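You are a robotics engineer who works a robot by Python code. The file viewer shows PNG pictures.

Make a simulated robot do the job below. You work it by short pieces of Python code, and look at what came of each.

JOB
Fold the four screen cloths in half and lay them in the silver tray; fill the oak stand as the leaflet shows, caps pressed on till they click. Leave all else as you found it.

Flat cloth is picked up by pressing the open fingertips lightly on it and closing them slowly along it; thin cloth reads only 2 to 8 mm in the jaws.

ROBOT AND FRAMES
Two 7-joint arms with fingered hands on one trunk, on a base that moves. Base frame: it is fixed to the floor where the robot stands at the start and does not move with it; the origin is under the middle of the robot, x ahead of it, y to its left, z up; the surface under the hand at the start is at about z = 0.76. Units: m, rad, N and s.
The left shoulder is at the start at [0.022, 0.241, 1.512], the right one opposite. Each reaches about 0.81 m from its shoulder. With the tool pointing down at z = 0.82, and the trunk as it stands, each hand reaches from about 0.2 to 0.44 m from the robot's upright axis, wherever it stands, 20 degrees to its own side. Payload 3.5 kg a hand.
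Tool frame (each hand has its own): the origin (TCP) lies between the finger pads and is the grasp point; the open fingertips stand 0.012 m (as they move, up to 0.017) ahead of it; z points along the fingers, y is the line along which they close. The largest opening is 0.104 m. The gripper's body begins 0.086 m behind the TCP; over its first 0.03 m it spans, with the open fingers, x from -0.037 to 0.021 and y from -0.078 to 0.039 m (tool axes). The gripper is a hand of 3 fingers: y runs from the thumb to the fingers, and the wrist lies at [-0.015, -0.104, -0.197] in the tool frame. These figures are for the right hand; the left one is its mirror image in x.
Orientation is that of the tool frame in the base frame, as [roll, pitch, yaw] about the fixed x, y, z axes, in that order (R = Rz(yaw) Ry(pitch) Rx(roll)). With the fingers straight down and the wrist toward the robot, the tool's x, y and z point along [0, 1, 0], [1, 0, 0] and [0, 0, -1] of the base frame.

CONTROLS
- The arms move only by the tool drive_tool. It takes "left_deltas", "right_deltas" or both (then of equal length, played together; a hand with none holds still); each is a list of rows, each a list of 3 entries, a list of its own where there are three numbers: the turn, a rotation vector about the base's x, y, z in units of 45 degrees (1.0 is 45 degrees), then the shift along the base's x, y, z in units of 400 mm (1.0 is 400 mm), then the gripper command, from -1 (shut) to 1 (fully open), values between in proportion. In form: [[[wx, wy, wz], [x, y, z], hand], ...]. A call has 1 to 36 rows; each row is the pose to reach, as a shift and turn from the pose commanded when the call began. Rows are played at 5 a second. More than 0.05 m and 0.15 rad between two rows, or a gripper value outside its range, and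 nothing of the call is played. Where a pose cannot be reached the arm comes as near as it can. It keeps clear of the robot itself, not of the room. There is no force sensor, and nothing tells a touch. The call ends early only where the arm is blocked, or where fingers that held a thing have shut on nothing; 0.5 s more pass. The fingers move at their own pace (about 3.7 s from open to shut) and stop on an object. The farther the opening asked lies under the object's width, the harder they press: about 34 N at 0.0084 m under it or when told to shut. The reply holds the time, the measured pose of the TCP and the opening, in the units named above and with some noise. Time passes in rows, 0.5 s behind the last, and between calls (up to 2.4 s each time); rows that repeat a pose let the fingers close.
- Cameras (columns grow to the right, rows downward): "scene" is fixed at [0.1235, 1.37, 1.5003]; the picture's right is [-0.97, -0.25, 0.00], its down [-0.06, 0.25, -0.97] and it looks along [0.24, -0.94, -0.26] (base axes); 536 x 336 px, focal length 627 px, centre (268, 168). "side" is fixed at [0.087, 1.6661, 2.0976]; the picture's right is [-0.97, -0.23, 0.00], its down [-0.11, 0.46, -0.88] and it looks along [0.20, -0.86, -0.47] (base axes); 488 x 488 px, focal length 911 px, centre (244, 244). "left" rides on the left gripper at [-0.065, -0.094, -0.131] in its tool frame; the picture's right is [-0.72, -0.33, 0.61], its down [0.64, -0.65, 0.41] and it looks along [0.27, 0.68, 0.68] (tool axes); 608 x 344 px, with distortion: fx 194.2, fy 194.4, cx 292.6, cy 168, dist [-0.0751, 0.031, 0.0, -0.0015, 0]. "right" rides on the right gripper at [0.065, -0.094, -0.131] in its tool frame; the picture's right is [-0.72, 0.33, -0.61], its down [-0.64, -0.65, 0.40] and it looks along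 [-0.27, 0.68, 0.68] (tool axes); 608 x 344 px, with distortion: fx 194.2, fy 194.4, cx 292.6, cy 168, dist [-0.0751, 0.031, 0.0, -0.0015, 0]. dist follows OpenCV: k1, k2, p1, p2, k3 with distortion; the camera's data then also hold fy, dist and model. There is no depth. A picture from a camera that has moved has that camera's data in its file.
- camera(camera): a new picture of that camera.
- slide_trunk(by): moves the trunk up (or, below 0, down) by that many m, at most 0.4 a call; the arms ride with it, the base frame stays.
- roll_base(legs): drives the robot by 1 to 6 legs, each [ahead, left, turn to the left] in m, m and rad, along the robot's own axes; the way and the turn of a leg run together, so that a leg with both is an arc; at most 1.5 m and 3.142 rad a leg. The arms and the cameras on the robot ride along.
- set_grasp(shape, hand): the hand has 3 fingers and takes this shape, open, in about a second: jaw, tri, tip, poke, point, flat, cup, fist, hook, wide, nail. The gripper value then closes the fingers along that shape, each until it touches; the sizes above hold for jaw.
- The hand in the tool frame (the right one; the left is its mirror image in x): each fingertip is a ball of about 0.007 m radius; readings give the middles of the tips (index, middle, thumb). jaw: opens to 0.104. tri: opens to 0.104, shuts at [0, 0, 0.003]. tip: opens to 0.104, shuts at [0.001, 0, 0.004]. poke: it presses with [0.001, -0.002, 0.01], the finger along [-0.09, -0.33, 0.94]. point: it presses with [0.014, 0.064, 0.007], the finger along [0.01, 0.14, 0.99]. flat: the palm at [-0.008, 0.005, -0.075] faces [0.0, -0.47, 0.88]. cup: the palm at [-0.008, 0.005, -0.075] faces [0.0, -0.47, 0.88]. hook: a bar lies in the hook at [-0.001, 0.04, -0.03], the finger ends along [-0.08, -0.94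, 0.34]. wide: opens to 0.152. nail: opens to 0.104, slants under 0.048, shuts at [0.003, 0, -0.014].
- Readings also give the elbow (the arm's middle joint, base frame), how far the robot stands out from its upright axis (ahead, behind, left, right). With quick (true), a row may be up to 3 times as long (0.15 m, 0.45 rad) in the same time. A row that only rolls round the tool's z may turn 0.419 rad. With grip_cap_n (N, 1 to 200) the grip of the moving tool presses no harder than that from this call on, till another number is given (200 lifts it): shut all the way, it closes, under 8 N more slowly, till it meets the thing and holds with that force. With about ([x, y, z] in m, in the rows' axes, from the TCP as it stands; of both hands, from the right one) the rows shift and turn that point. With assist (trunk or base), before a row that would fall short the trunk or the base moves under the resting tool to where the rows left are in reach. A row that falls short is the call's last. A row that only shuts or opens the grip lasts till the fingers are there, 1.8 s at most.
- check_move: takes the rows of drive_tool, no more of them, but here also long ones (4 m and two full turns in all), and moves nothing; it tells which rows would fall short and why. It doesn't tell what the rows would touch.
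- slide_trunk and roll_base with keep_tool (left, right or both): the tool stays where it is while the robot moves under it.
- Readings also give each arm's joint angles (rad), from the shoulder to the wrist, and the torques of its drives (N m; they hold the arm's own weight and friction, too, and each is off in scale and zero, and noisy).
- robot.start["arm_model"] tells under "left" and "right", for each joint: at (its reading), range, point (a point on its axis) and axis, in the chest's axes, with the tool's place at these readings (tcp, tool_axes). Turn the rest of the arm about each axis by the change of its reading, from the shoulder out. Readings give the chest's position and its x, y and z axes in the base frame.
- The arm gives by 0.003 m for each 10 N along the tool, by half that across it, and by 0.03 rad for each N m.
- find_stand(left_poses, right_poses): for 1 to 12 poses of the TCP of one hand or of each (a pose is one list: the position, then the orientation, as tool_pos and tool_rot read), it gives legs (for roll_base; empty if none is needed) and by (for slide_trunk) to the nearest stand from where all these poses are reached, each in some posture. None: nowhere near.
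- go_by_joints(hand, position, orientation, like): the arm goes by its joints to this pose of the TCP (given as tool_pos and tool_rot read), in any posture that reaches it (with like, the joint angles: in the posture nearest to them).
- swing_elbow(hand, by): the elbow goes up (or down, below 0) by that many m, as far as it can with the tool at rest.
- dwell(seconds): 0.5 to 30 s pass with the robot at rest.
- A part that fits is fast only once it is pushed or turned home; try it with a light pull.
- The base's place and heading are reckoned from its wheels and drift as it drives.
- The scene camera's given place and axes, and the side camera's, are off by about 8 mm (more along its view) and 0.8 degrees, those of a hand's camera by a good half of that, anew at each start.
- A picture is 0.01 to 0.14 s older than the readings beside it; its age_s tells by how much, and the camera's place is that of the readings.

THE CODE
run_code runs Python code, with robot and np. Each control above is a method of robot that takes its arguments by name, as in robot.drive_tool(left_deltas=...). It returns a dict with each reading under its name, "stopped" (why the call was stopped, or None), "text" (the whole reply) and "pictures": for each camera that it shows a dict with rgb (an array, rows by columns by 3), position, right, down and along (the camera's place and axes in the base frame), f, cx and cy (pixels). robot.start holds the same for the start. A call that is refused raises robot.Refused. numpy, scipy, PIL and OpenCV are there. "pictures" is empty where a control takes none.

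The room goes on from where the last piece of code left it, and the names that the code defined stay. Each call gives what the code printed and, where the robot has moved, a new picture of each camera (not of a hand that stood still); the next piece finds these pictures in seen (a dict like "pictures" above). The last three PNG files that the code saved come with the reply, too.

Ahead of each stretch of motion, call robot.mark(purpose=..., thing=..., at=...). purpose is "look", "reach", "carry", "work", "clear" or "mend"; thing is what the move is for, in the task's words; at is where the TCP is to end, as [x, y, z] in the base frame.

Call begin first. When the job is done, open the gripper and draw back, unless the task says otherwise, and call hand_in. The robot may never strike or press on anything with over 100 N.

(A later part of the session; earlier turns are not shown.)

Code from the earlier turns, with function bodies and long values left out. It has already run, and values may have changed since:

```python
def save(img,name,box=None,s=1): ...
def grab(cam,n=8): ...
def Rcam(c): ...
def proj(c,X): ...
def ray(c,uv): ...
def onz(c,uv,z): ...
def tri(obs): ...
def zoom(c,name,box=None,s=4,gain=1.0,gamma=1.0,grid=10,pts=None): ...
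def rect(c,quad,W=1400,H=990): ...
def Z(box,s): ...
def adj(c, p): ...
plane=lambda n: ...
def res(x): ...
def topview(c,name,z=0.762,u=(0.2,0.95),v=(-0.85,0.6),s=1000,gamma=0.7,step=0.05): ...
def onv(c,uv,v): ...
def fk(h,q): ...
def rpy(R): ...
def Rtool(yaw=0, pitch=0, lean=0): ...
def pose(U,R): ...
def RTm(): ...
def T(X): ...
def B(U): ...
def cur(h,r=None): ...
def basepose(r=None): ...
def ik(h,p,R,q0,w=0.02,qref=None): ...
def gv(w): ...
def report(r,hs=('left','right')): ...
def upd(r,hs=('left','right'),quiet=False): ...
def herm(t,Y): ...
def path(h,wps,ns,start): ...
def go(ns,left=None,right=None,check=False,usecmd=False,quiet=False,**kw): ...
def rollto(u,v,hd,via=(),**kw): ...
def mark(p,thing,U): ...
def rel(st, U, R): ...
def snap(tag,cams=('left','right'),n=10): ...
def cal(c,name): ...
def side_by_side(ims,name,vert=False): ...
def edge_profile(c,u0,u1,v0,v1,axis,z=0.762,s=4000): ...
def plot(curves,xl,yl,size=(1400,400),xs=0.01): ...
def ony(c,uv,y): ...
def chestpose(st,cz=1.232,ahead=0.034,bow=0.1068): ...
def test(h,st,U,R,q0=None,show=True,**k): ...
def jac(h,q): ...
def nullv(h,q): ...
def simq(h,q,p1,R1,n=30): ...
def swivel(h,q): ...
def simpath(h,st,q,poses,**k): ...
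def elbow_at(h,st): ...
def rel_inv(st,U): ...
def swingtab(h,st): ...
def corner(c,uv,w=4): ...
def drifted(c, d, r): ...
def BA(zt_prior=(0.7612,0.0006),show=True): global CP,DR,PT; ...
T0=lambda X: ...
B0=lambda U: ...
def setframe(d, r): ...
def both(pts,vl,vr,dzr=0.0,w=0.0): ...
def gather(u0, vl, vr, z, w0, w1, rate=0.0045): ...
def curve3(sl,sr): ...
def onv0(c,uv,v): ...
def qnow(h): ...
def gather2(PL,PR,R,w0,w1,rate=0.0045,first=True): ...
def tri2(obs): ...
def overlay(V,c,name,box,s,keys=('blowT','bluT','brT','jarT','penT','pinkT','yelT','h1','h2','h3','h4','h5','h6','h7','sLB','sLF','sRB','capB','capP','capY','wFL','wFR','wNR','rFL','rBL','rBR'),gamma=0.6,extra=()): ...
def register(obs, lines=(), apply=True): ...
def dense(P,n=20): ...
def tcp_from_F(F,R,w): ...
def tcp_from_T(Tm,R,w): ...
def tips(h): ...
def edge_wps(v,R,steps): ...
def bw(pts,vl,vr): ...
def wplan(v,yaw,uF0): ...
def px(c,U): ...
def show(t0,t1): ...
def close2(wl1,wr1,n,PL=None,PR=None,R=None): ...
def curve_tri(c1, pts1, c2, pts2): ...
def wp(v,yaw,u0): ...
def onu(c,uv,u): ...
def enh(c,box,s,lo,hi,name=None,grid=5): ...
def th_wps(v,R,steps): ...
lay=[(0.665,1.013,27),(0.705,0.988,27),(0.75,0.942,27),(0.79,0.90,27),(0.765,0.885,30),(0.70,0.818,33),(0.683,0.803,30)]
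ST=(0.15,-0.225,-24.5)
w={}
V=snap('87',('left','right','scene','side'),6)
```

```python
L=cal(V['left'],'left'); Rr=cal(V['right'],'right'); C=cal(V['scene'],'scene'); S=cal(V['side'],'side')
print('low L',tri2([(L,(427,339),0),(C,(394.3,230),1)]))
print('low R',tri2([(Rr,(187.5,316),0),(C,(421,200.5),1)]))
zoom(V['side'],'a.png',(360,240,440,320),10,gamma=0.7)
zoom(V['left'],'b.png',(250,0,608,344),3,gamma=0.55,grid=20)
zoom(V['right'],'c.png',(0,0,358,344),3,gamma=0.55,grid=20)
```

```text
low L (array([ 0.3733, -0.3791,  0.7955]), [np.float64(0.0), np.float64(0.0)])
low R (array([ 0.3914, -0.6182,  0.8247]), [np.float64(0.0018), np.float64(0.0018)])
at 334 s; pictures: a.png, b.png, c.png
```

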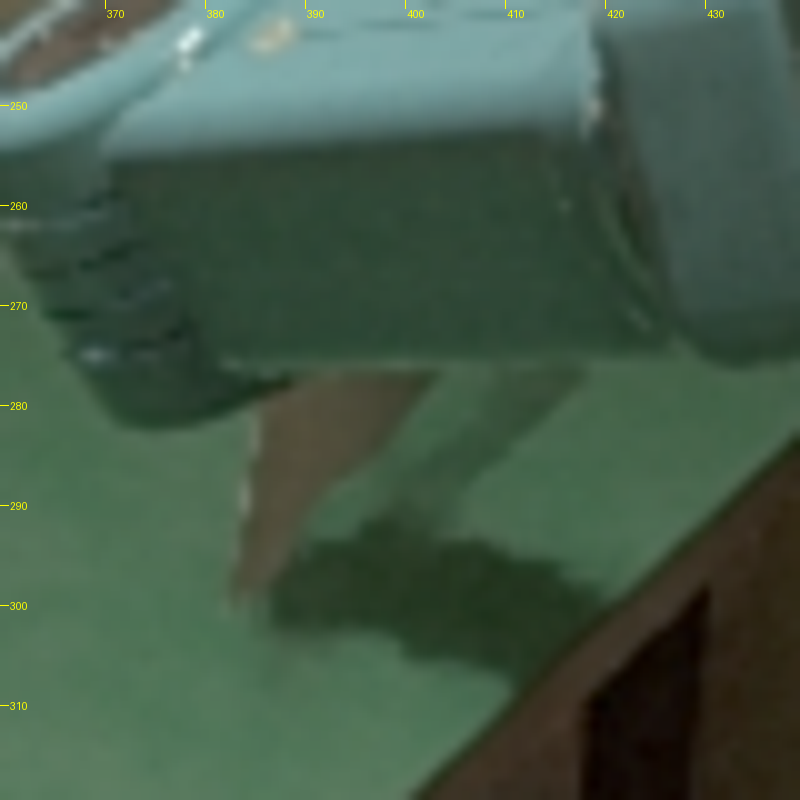

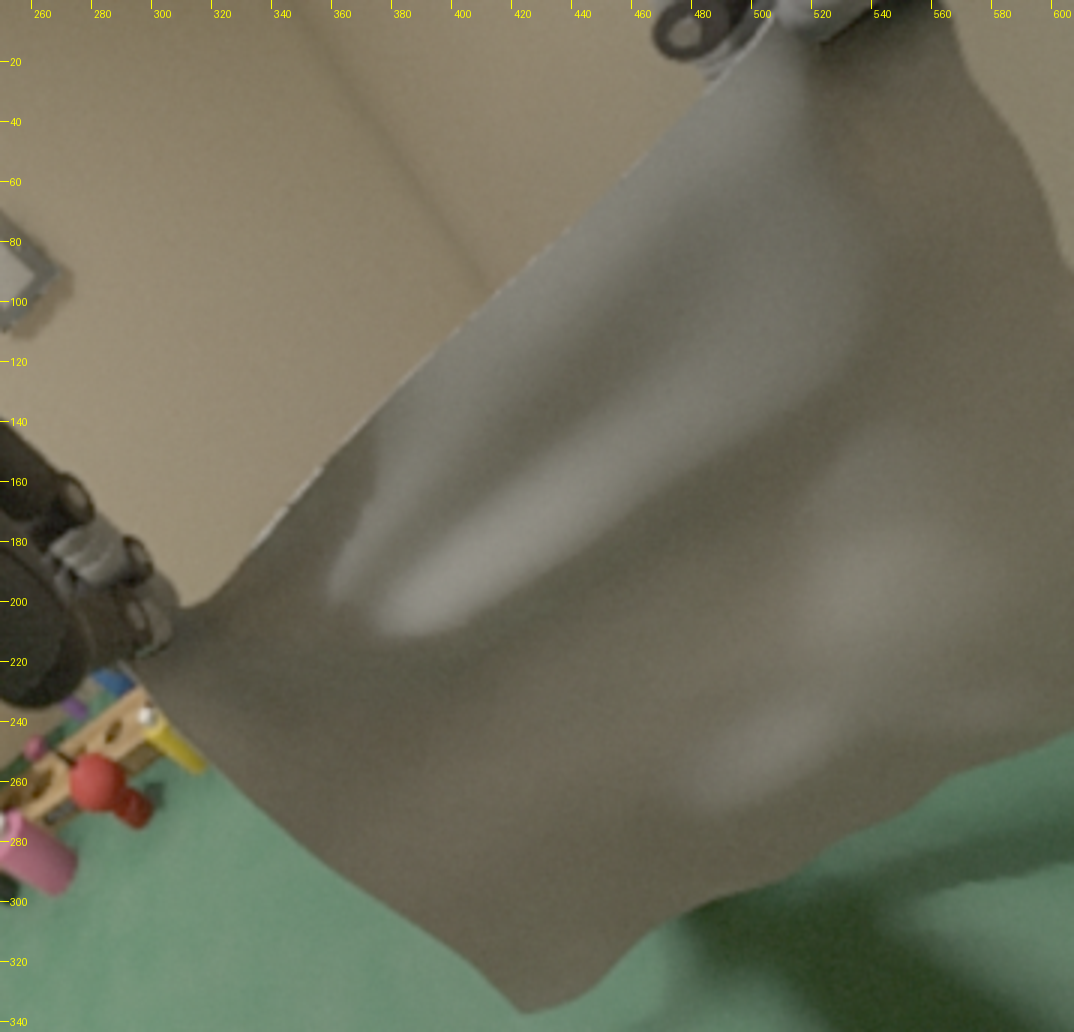

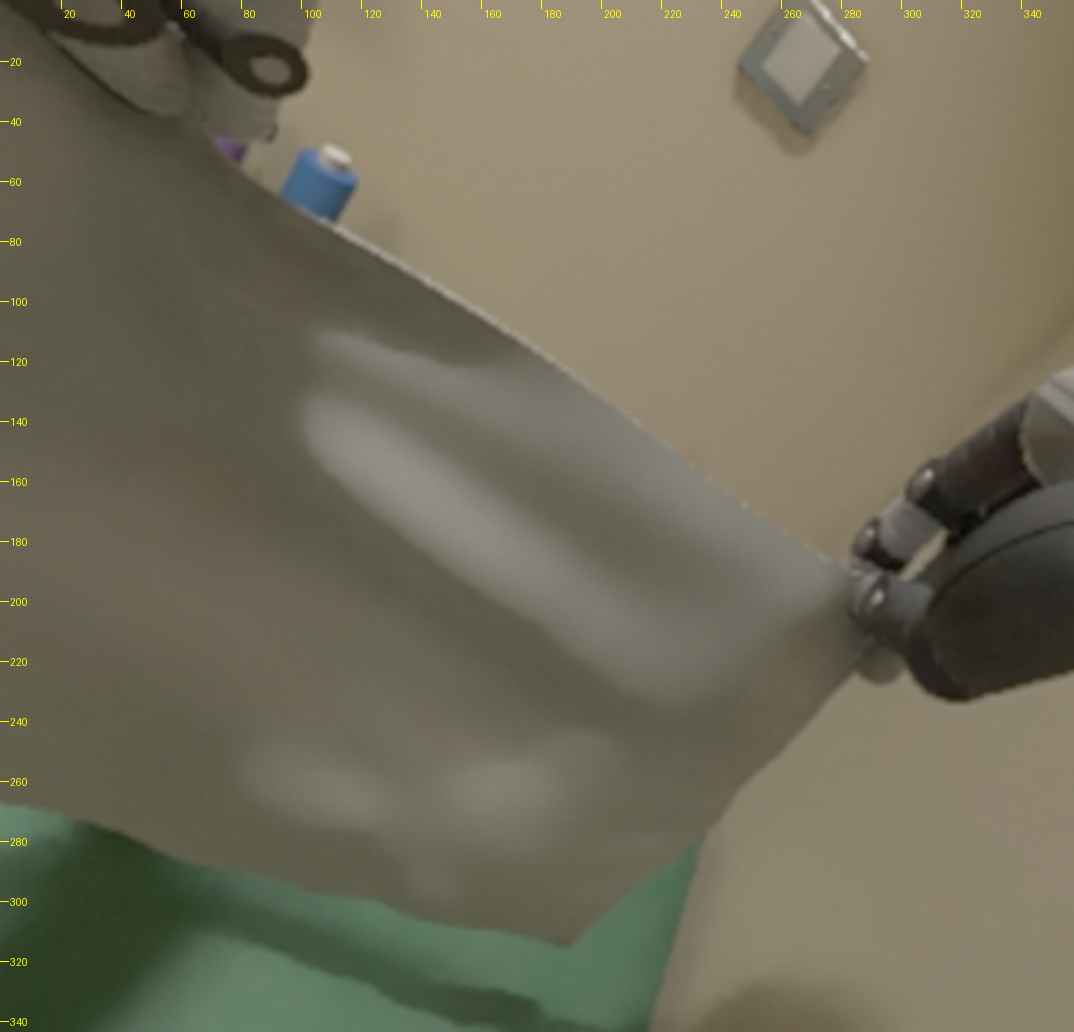

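```python
V=snap('87b',('left','right','scene','side'),16)
L=cal(V['left'],'left'); Rr=cal(V['right'],'right'); C=cal(V['scene'],'scene'); S=cal(V['side'],'side')
zoom(V['scene'],'a.png',(380,160,440,245),12,gamma=0.6)
zoom(V['right'],'b.png',(0,220,260,344),5,gamma=0.45,grid=10)
zoom(V['left'],'c.png',(380,200,608,344),5,gamma=0.45,grid=10)
for z in (0.795,0.805,0.815,0.825): print(z,T(onz(Rr,(187.5,316),z)).round(4),T0(onz(C,(421,200.5),z)).round(3))
```

```text
0.795 [ 0.4047 -0.628   0.795 ] [ 0.43  -0.705  0.795]
0.805 [ 0.3995 -0.6248  0.805 ] [ 0.418 -0.676  0.805]
0.815 [ 0.3944 -0.6215  0.815 ] [ 0.406 -0.647  0.815]
0.825 [ 0.3892 -0.6183  0.825 ] [ 0.393 -0.619  0.825]
at 334 s; pictures: a.png, b.png, c.png
```

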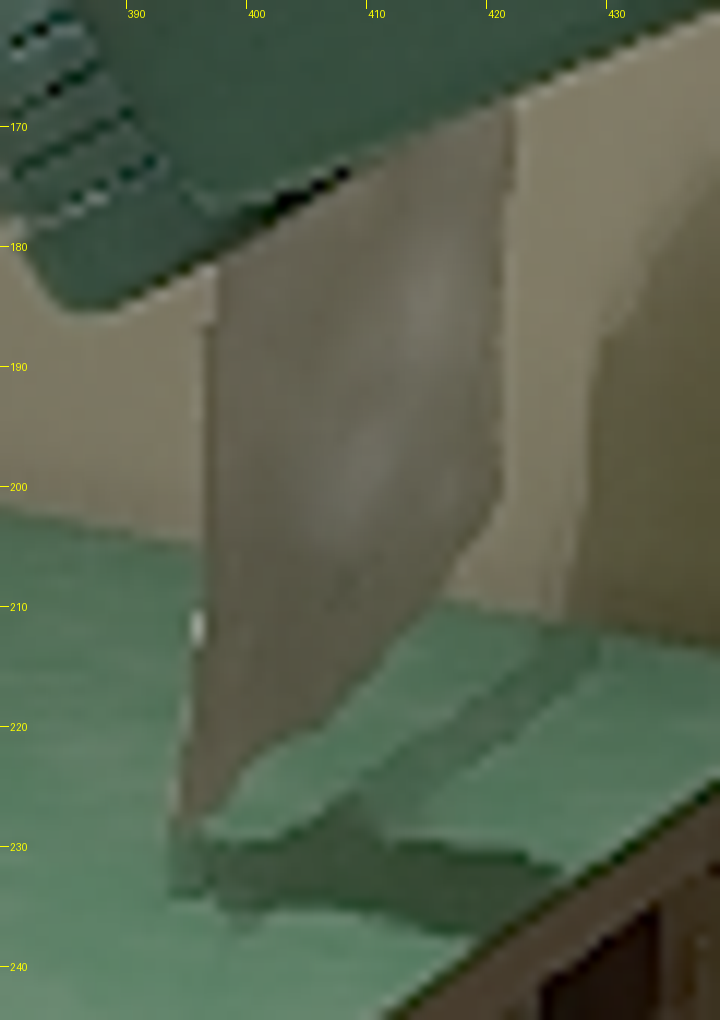

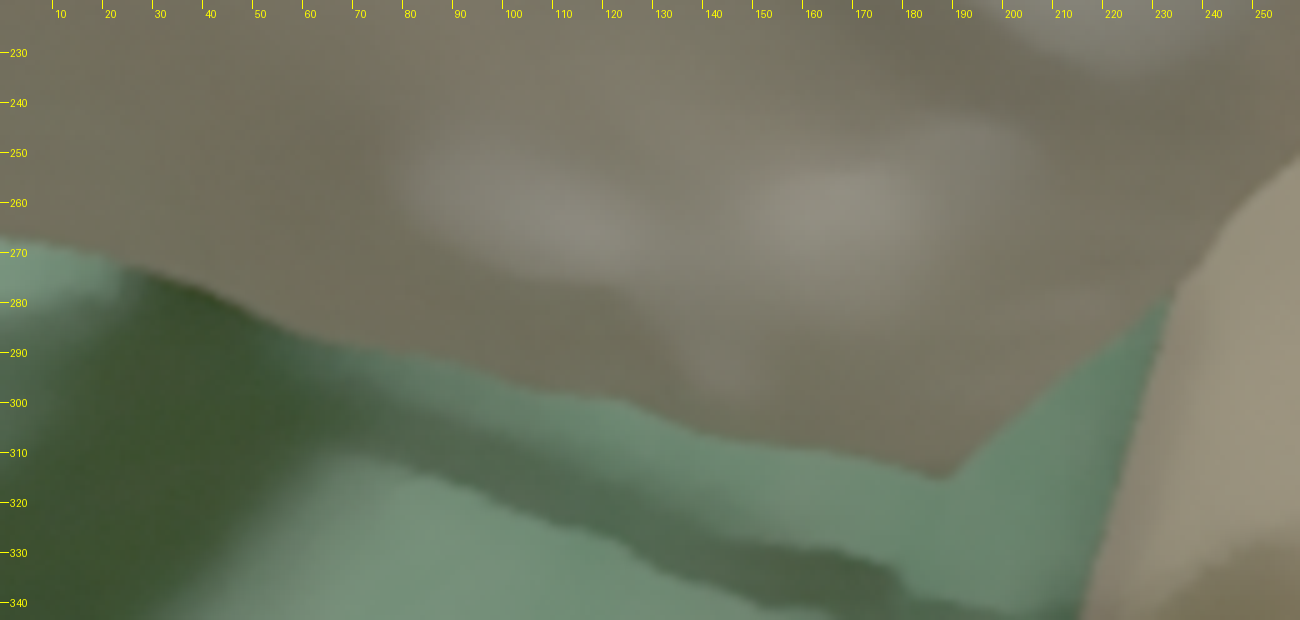

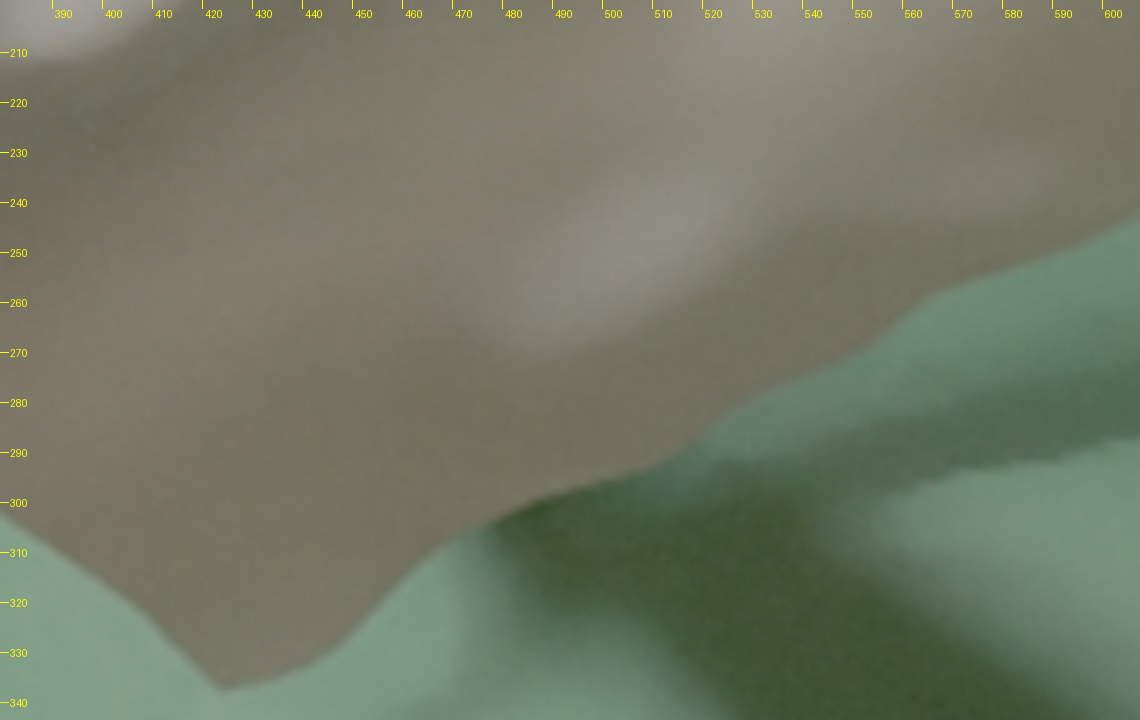

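```python
eC=[(394.2,228.8),(397,227.5),(399,224),(401,222),(406.5,219.7),(411,214.5),(415.5,209.5),(418.5,204.5),(421.3,200.5)]
curve_tri((L,0),[(424,337.5),(445,330),(466,310),(487,300),(512,291),(532,279),(552,270),(566,258),(606,244)],(C,1),eC)
curve_tri((Rr,0),[(2,267),(35,275),(58,286),(104,297),(124,300),(140,307),(170,311),(187.5,316)],(C,1),eC)
print()
eR=[(2,267),(35,275),(58,286),(104,297),(124,300),(140,307),(170,311),(187.5,316)]
print('right side edge',[onu(Rr,uv,0.39).tolist() for uv in ((187.5,316),(215,291),(235,277),(245,263),(270,240),(283,226))])
print('top edge',[onu(Rr,uv,0.395).tolist() for uv in ((280,190),(230,155),(180,118),(130,85),(85,60))])
```

```text
(424, 337.5) [ 0.3735 -0.3779  0.7999] 0.0004
(445, 330) [ 0.3672 -0.4059  0.8128] 0.0
(466, 310) [ 0.379  -0.4367  0.8035] 0.0
(487, 300) [ 0.3816 -0.4611  0.7995] 0.0002
(512, 291) [ 0.3809 -0.4863  0.799 ] 0.0
(532, 279) [ 0.3824 -0.508   0.8025] 0.0
(552, 270) [ 0.3805 -0.5249  0.8096] 0.0
(566, 258) [ 0.388  -0.5434  0.8035] 0.0
(606, 244) [ 0.3775 -0.5623  0.8286] 0.0
(2, 267) [ 0.3792 -0.4366  0.8032] 0.0
(35, 275) [ 0.3821 -0.4588  0.7994] 0.0002
(58, 286) [ 0.3794 -0.4816  0.8   ] 0.0
(104, 297) [ 0.3793 -0.5239  0.8107] 0.0
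(124, 300) [ 0.3861 -0.5435  0.8059] 0.0
(140, 307) [ 0.3685 -0.559   0.8432] 0.0
(170, 311) [ 0.3814 -0.5925  0.834 ] 0.0
(187.5, 316) [ 0.3913 -0.6185  0.8239] 0.0028

right side edge [[0.39, -0.6188, 0.8234], [0.39, -0.6153, 0.8917], [0.39, -0.6173, 0.929], [0.39, -0.6113, 0.9551], [0.39, -0.6089, 0.999], [0.39, -0.6062, 1.0214]]
top edge [[0.395, -0.5784, 1.0466], [0.395, -0.5244, 1.0418], [0.395, -0.4759, 1.0387], [0.395, -0.4343, 1.0334], [0.395, -0.404, 1.0267]]
at 334 s; pictures: none, as the robot has not moved
```

```python
mark('carry','white screen cloth',[0.668,-0.512,1.042])
r=rollto(*ST)
V=snap('88',('left','right','scene','side'),8)
overlay(V,'left','a.png',(0,0,608,344),2)
overlay(V,'right','b.png',(0,0,608,344),2)
zoom(V['scene'],'c.png',(260,110,400,240),7,gamma=0.7)
```

```text
t 336.2 stopped None base [  0.143  -0.225 -24.508] chest z 1.2321 out [0.66, 0.24, 0.31, 0.36]
  left [ 0.6625 -0.4097  1.0416] z-axis [ 0.471  0.003 -0.882] y-axis [ 0.882 -0.001  0.471] w 0.0 elbow [ 0.54  -0.136  1.083] q [ 1.14  0.1  -1.21  1.77 -0.18 -2.01  1.36] 
     tips [[-0.0068, 0.0025, 0.0042], [0.0096, -0.0079, 0.0001], [-0.0013, -0.0025, 0.0014]] tau [15.57, -0.87, 6.16, 3.07, -0.81, 0.24, 0.01]
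  right [ 0.6624 -0.6079  1.0422] z-axis [ 0.468 -0.002 -0.884] y-axis [0.884 0.004 0.468] w 0.0 elbow [ 0.252 -0.596  1.004] q [ 0.72  0.2  -0.24  1.76  0.47 -1.16 -0.06] 
     tips [[0.0062, 0.0099, 0.0042], [-0.0101, -0.0093, -0.0014], [0.0012, 0.0059, -0.0035]] tau [13.7, 0.24, 2.52, 5.2, 0.07, 0.88, 0.13]
at 338 s; pictures: scene, right, left, side, a.png, b.png, c.png
```

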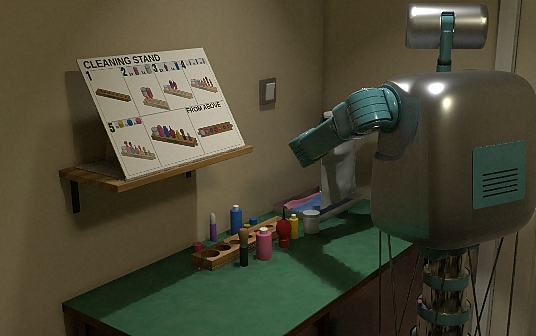

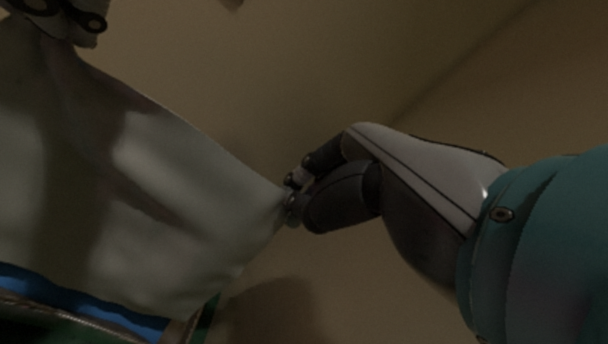

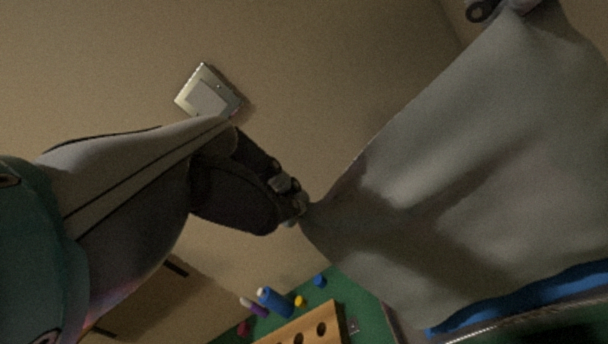

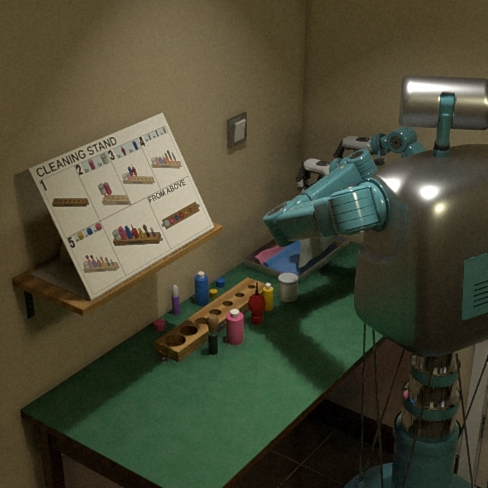

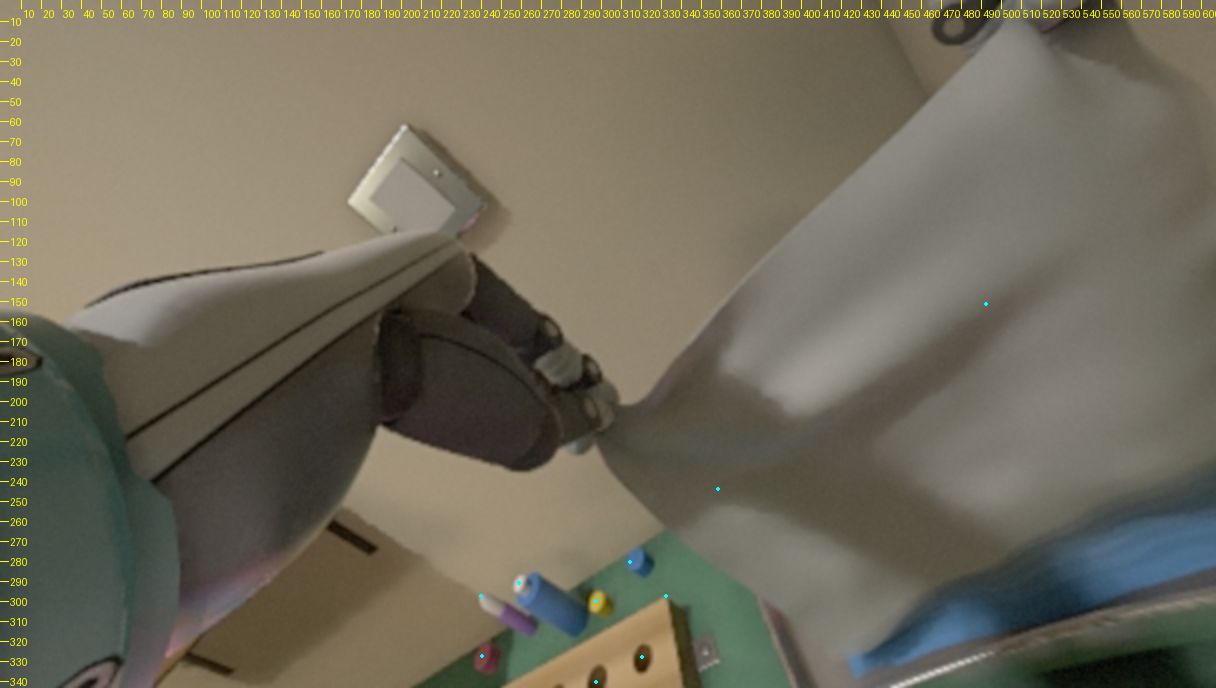

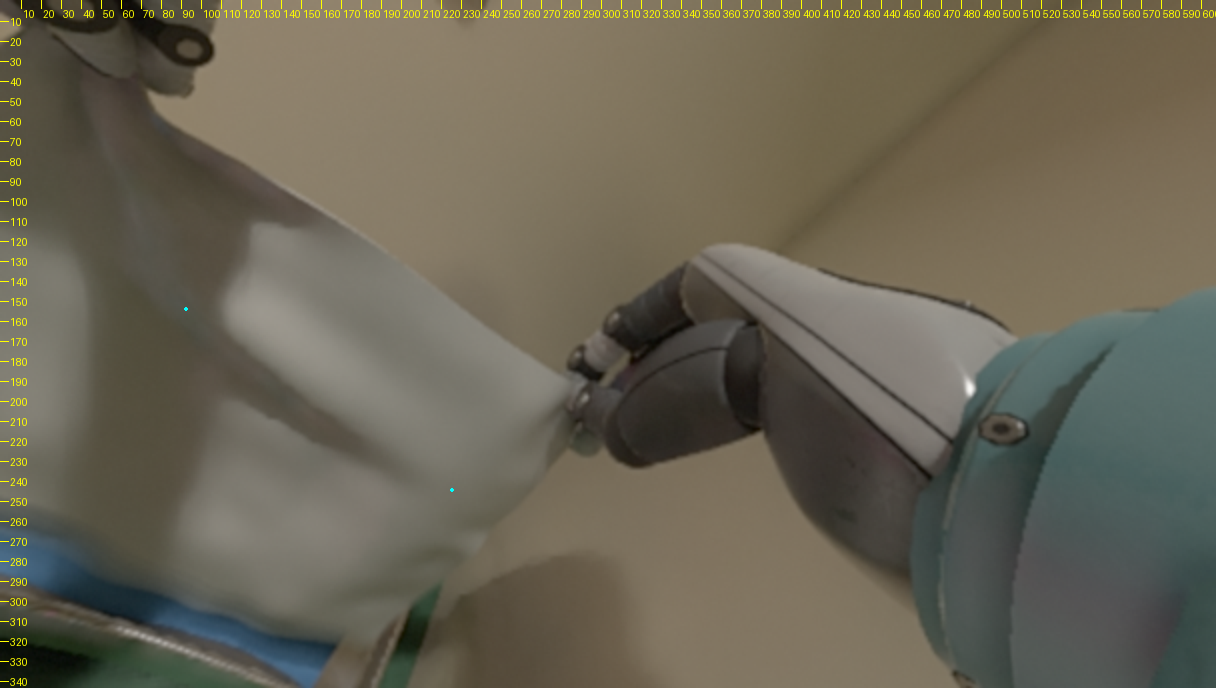

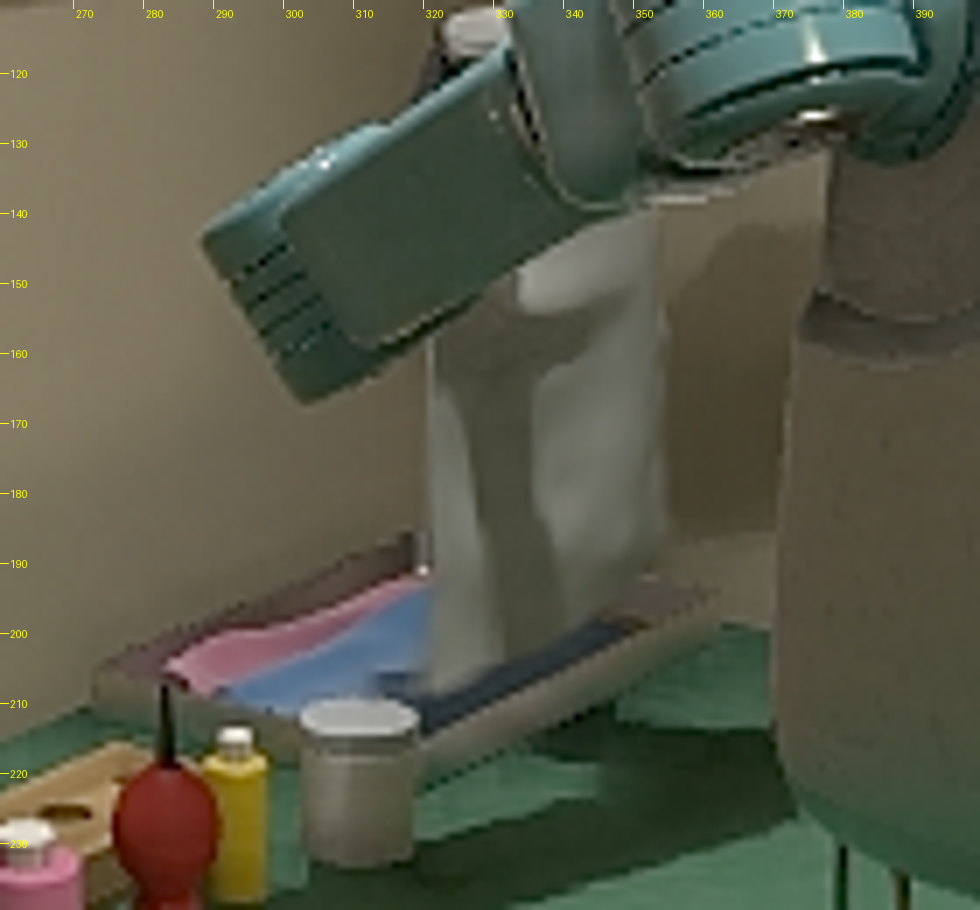

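```python
L=cal(V['left'],'left'); print(T(onz(L,(427,339),0.777)).round(4))
mark('work','white screen cloth',[0.795,-0.51,0.905])
w=both([(0.682,1.03,28),(0.699,1.008,28),(0.725,0.98,28),(0.762,0.94,28),(0.795,0.906,28)],-0.410,-0.608,dzr=-0.008)
ns=[5,4,3,4,5]
go(ns,check=True,**w)
r=go(ns,**w)
V=snap('89',('left','right','scene','side'),6)
zoom(V['side'],'a.png',(220,170,370,300),7,gamma=0.7)
zoom(V['scene'],'b.png',(250,150,390,250),7,gamma=0.7)
```

```text
[ 0.6552 -0.3952  0.777 ]
every row is in reach
left fingertips at the last pose, as now bent (base frame): [[0.6, -0.668, 0.904], [0.595, -0.648, 0.902], [0.597, -0.661, 0.904]]
right fingertips at the last pose, as now bent (base frame): [[0.542, -0.843, 0.899], [0.518, -0.853, 0.896], [0.535, -0.847, 0.904]]
t 342.6 stopped None base [  0.143  -0.225 -24.508] chest z 1.2322 out [0.78, 0.24, 0.32, 0.3]
  left [ 0.7949 -0.4101  0.906 ] z-axis [ 0.471  0.002 -0.882] y-axis [ 0.882 -0.003  0.471] w 0.0 elbow [ 0.531 -0.128  1.064] q [ 1.07  0.11 -1.24  1.13 -0.22 -1.36  1.53] 
     tips [[-0.0068, 0.0025, 0.0042], [0.0096, -0.0079, 0.0001], [-0.0002, -0.0017, 0.0011]] tau [17.7, -0.68, 5.23, 3.14, -0.92, 0.09, 0.0]
  right [ 0.7947 -0.6083  0.8983] z-axis [ 0.468 -0.004 -0.884] y-axis [0.884 0.004 0.468] w 0.0 elbow [ 0.341 -0.569  1.08 ] q [ 1.08  0.03 -0.58  0.56  0.89 -0.36 -0.45] 
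     tips [[0.0062, 0.0099, 0.0042], [-0.0101, -0.0093, -0.0014], [0.0012, 0.0059, -0.0035]] tau [17.69, -1.27, 2.21, 5.7, 0.11, 0.78, 0.18]
at 343 s; pictures: scene, right, left, side, a.png, b.png
```

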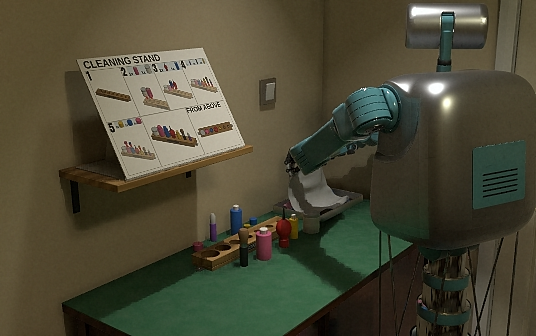

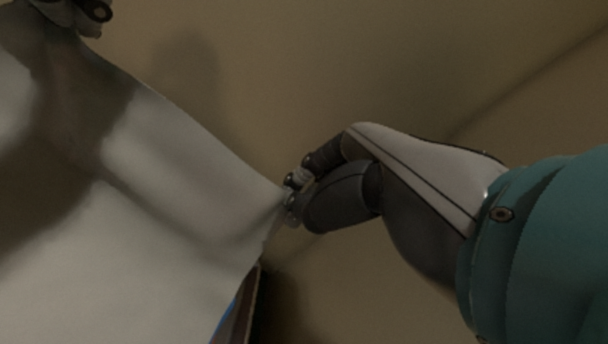

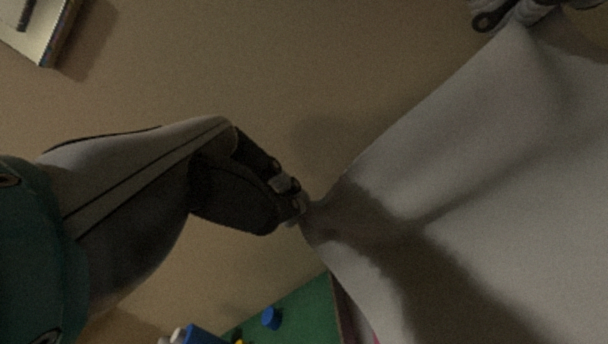

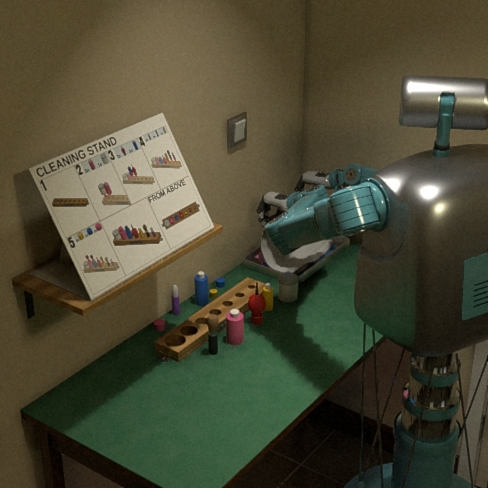

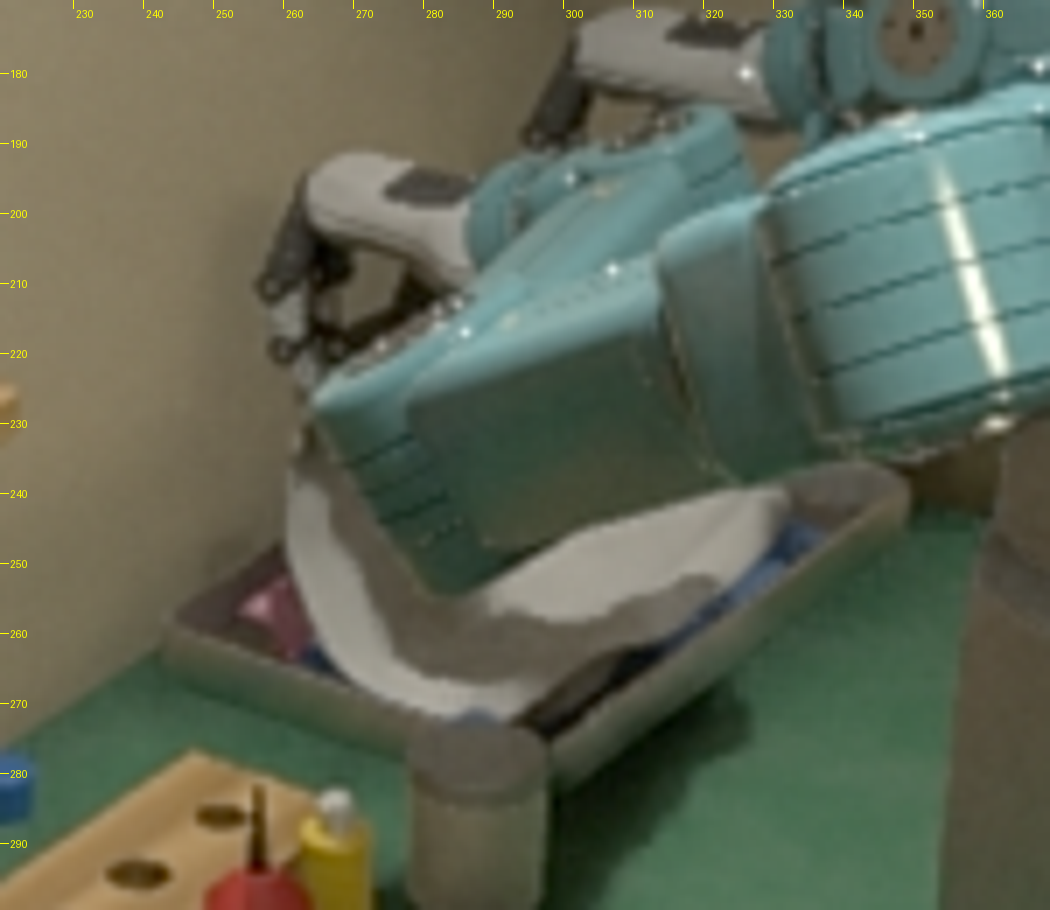

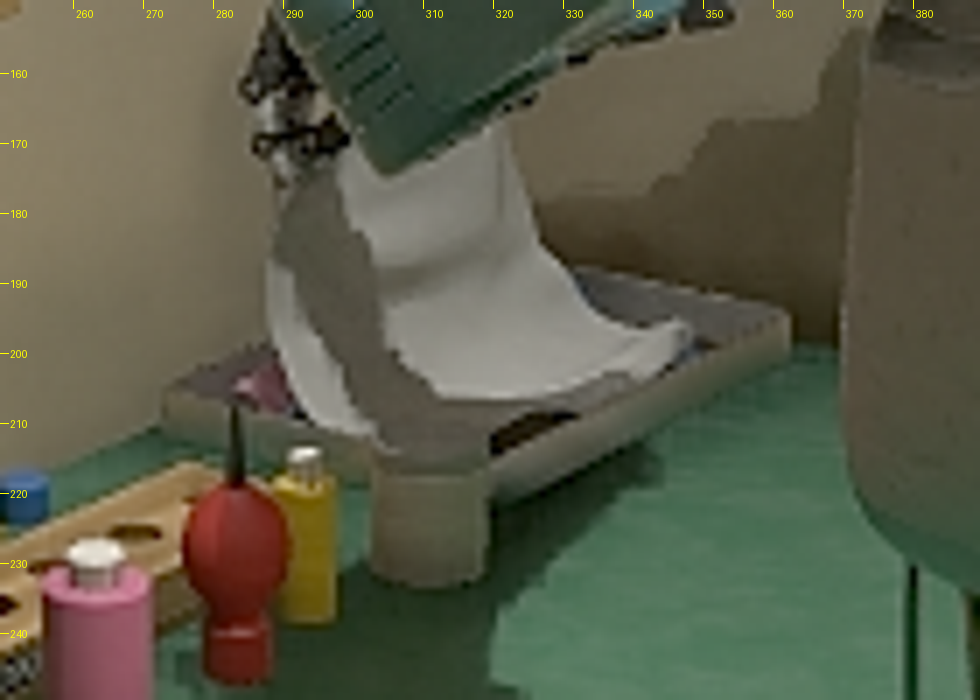

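```python
V=snap('89b',('scene','side'),30)
zoom(V['side'],'a.png',(270,230,350,285),14,gamma=0.55)
zoom(V['scene'],'b.png',(295,185,360,222),16,gamma=0.55)
C=cal(V['scene'],'scene'); S=cal(V['side'],'side')
```

```text
at 343 s; pictures: a.png, b.png
```

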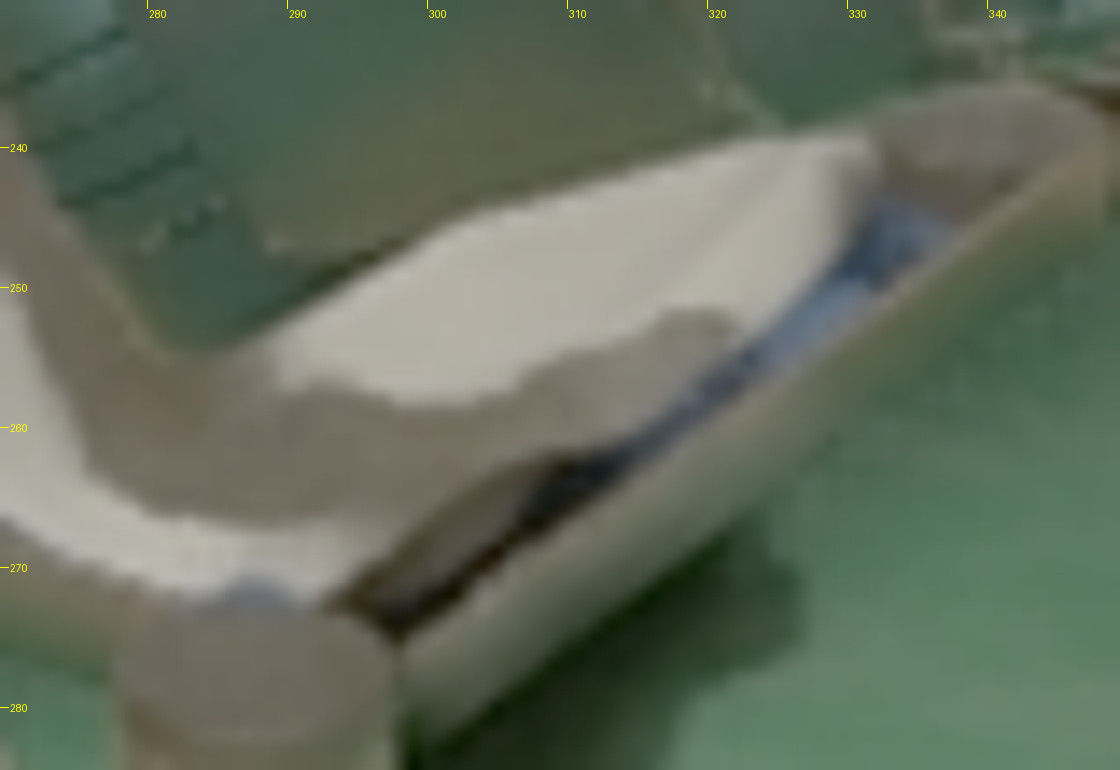

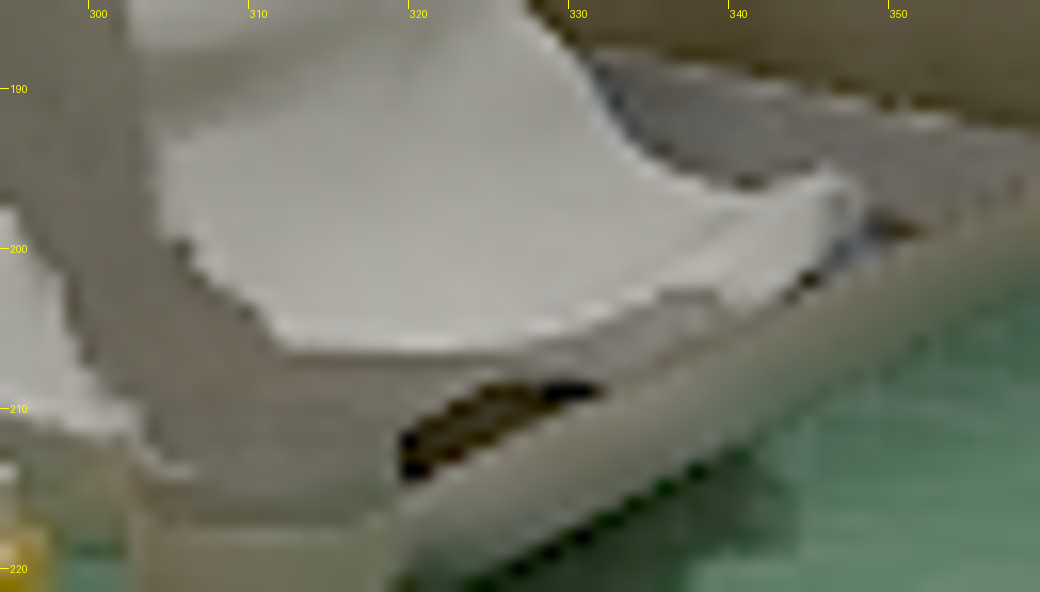

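```python
print(tri2([(S,(330.5,239.5),1),(C,(346.5,195.3),1)]))
for uv in ((331,245),(325,253),(315,261),(308,262),(300,267),(293,272.5)):
    print(uv,[T0(onz(S,uv,z))[:2].round(3).tolist() for z in (0.779,0.79)])
for uv in ((262,245),(263,257),(268,266),(275,270),(283,272)):
    print('left side',uv,onv0(S,uv,-0.392) if False else '')
```

```text
(array([ 0.6899, -0.6266,  0.7851]), [np.float64(0.0005), np.float64(0.0005)])
(331, 245) [[0.675, -0.606], [0.665, -0.588]]
(325, 253) [[0.663, -0.551], [0.653, -0.533]]
(315, 261) [[0.661, -0.49], [0.65, -0.473]]
(308, 262) [[0.674, -0.473], [0.664, -0.456]]
(300, 267) [[0.677, -0.433], [0.667, -0.416]]
(293, 272.5) [[0.676, -0.393], [0.665, -0.377]]
left side (262, 245) 
left side (263, 257) 
left side (268, 266) 
left side (275, 270) 
left side (283, 272) 
at 343 s; pictures: none, as the robot has not moved
```

```python
mark('work','white screen cloth',[0.688,-0.51,0.812])
w=both([(0.765,0.892,30),(0.727,0.858,32),(0.700,0.826,32)],-0.410,-0.608,dzr=-0.005)
w['right']=[([p[0]+0.004*(i+1)/2,p[1],p[2]],R,g) for i,(p,R,g) in enumerate(w['right'])]
r=go([4,4,4],**w)
V=snap('90',('left','right','scene','side'),6)
L=cal(V['left'],'left'); Rr=cal(V['right'],'right')
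zoom(V['left'],'a.png',(250,0,608,344),3,gamma=0.55,grid=20)
zoom(V['right'],'b.png',(0,0,358,344),3,gamma=0.55,grid=20)
zoom(V['side'],'c.png',(230,200,350,300),8,gamma=0.7)
```

```text
t 345.6 stopped None base [  0.143  -0.225 -24.508] chest z 1.2323 out [0.7, 0.24, 0.3, 0.36]
  left [ 0.7003 -0.4096  0.8259] z-axis [ 0.528 -0.001 -0.849] y-axis [ 0.849 -0.001  0.528] w 0.0 elbow [ 0.485 -0.125  1.012] q [ 0.86  0.06 -1.39  1.19 -0.45 -1.49  1.75] 
     tips [[-0.0068, 0.0025, 0.0042], [0.0096, -0.0079, 0.0001], [-0.0002, -0.0017, 0.0011]] tau [14.39, -1.47, 4.44, 3.96, -1.1, -0.16, 0.08]
  right [ 0.7063 -0.6077  0.8211] z-axis [ 0.53   0.004 -0.848] y-axis [ 0.848 -0.007  0.53 ] w 0.0 elbow [ 0.242 -0.588  0.993] q [ 0.68  0.22 -0.57  1.03  0.77 -0.26 -0.31] 
     tips [[0.0062, 0.0099, 0.0042], [-0.0101, -0.0093, -0.0014], [0.0012, 0.0059, -0.0035]] tau [13.68, 0.41, 3.17, 5.81, 0.09, 0.83, 0.14]
at 346 s; pictures: scene, right, left, side, a.png, b.png, c.png
```

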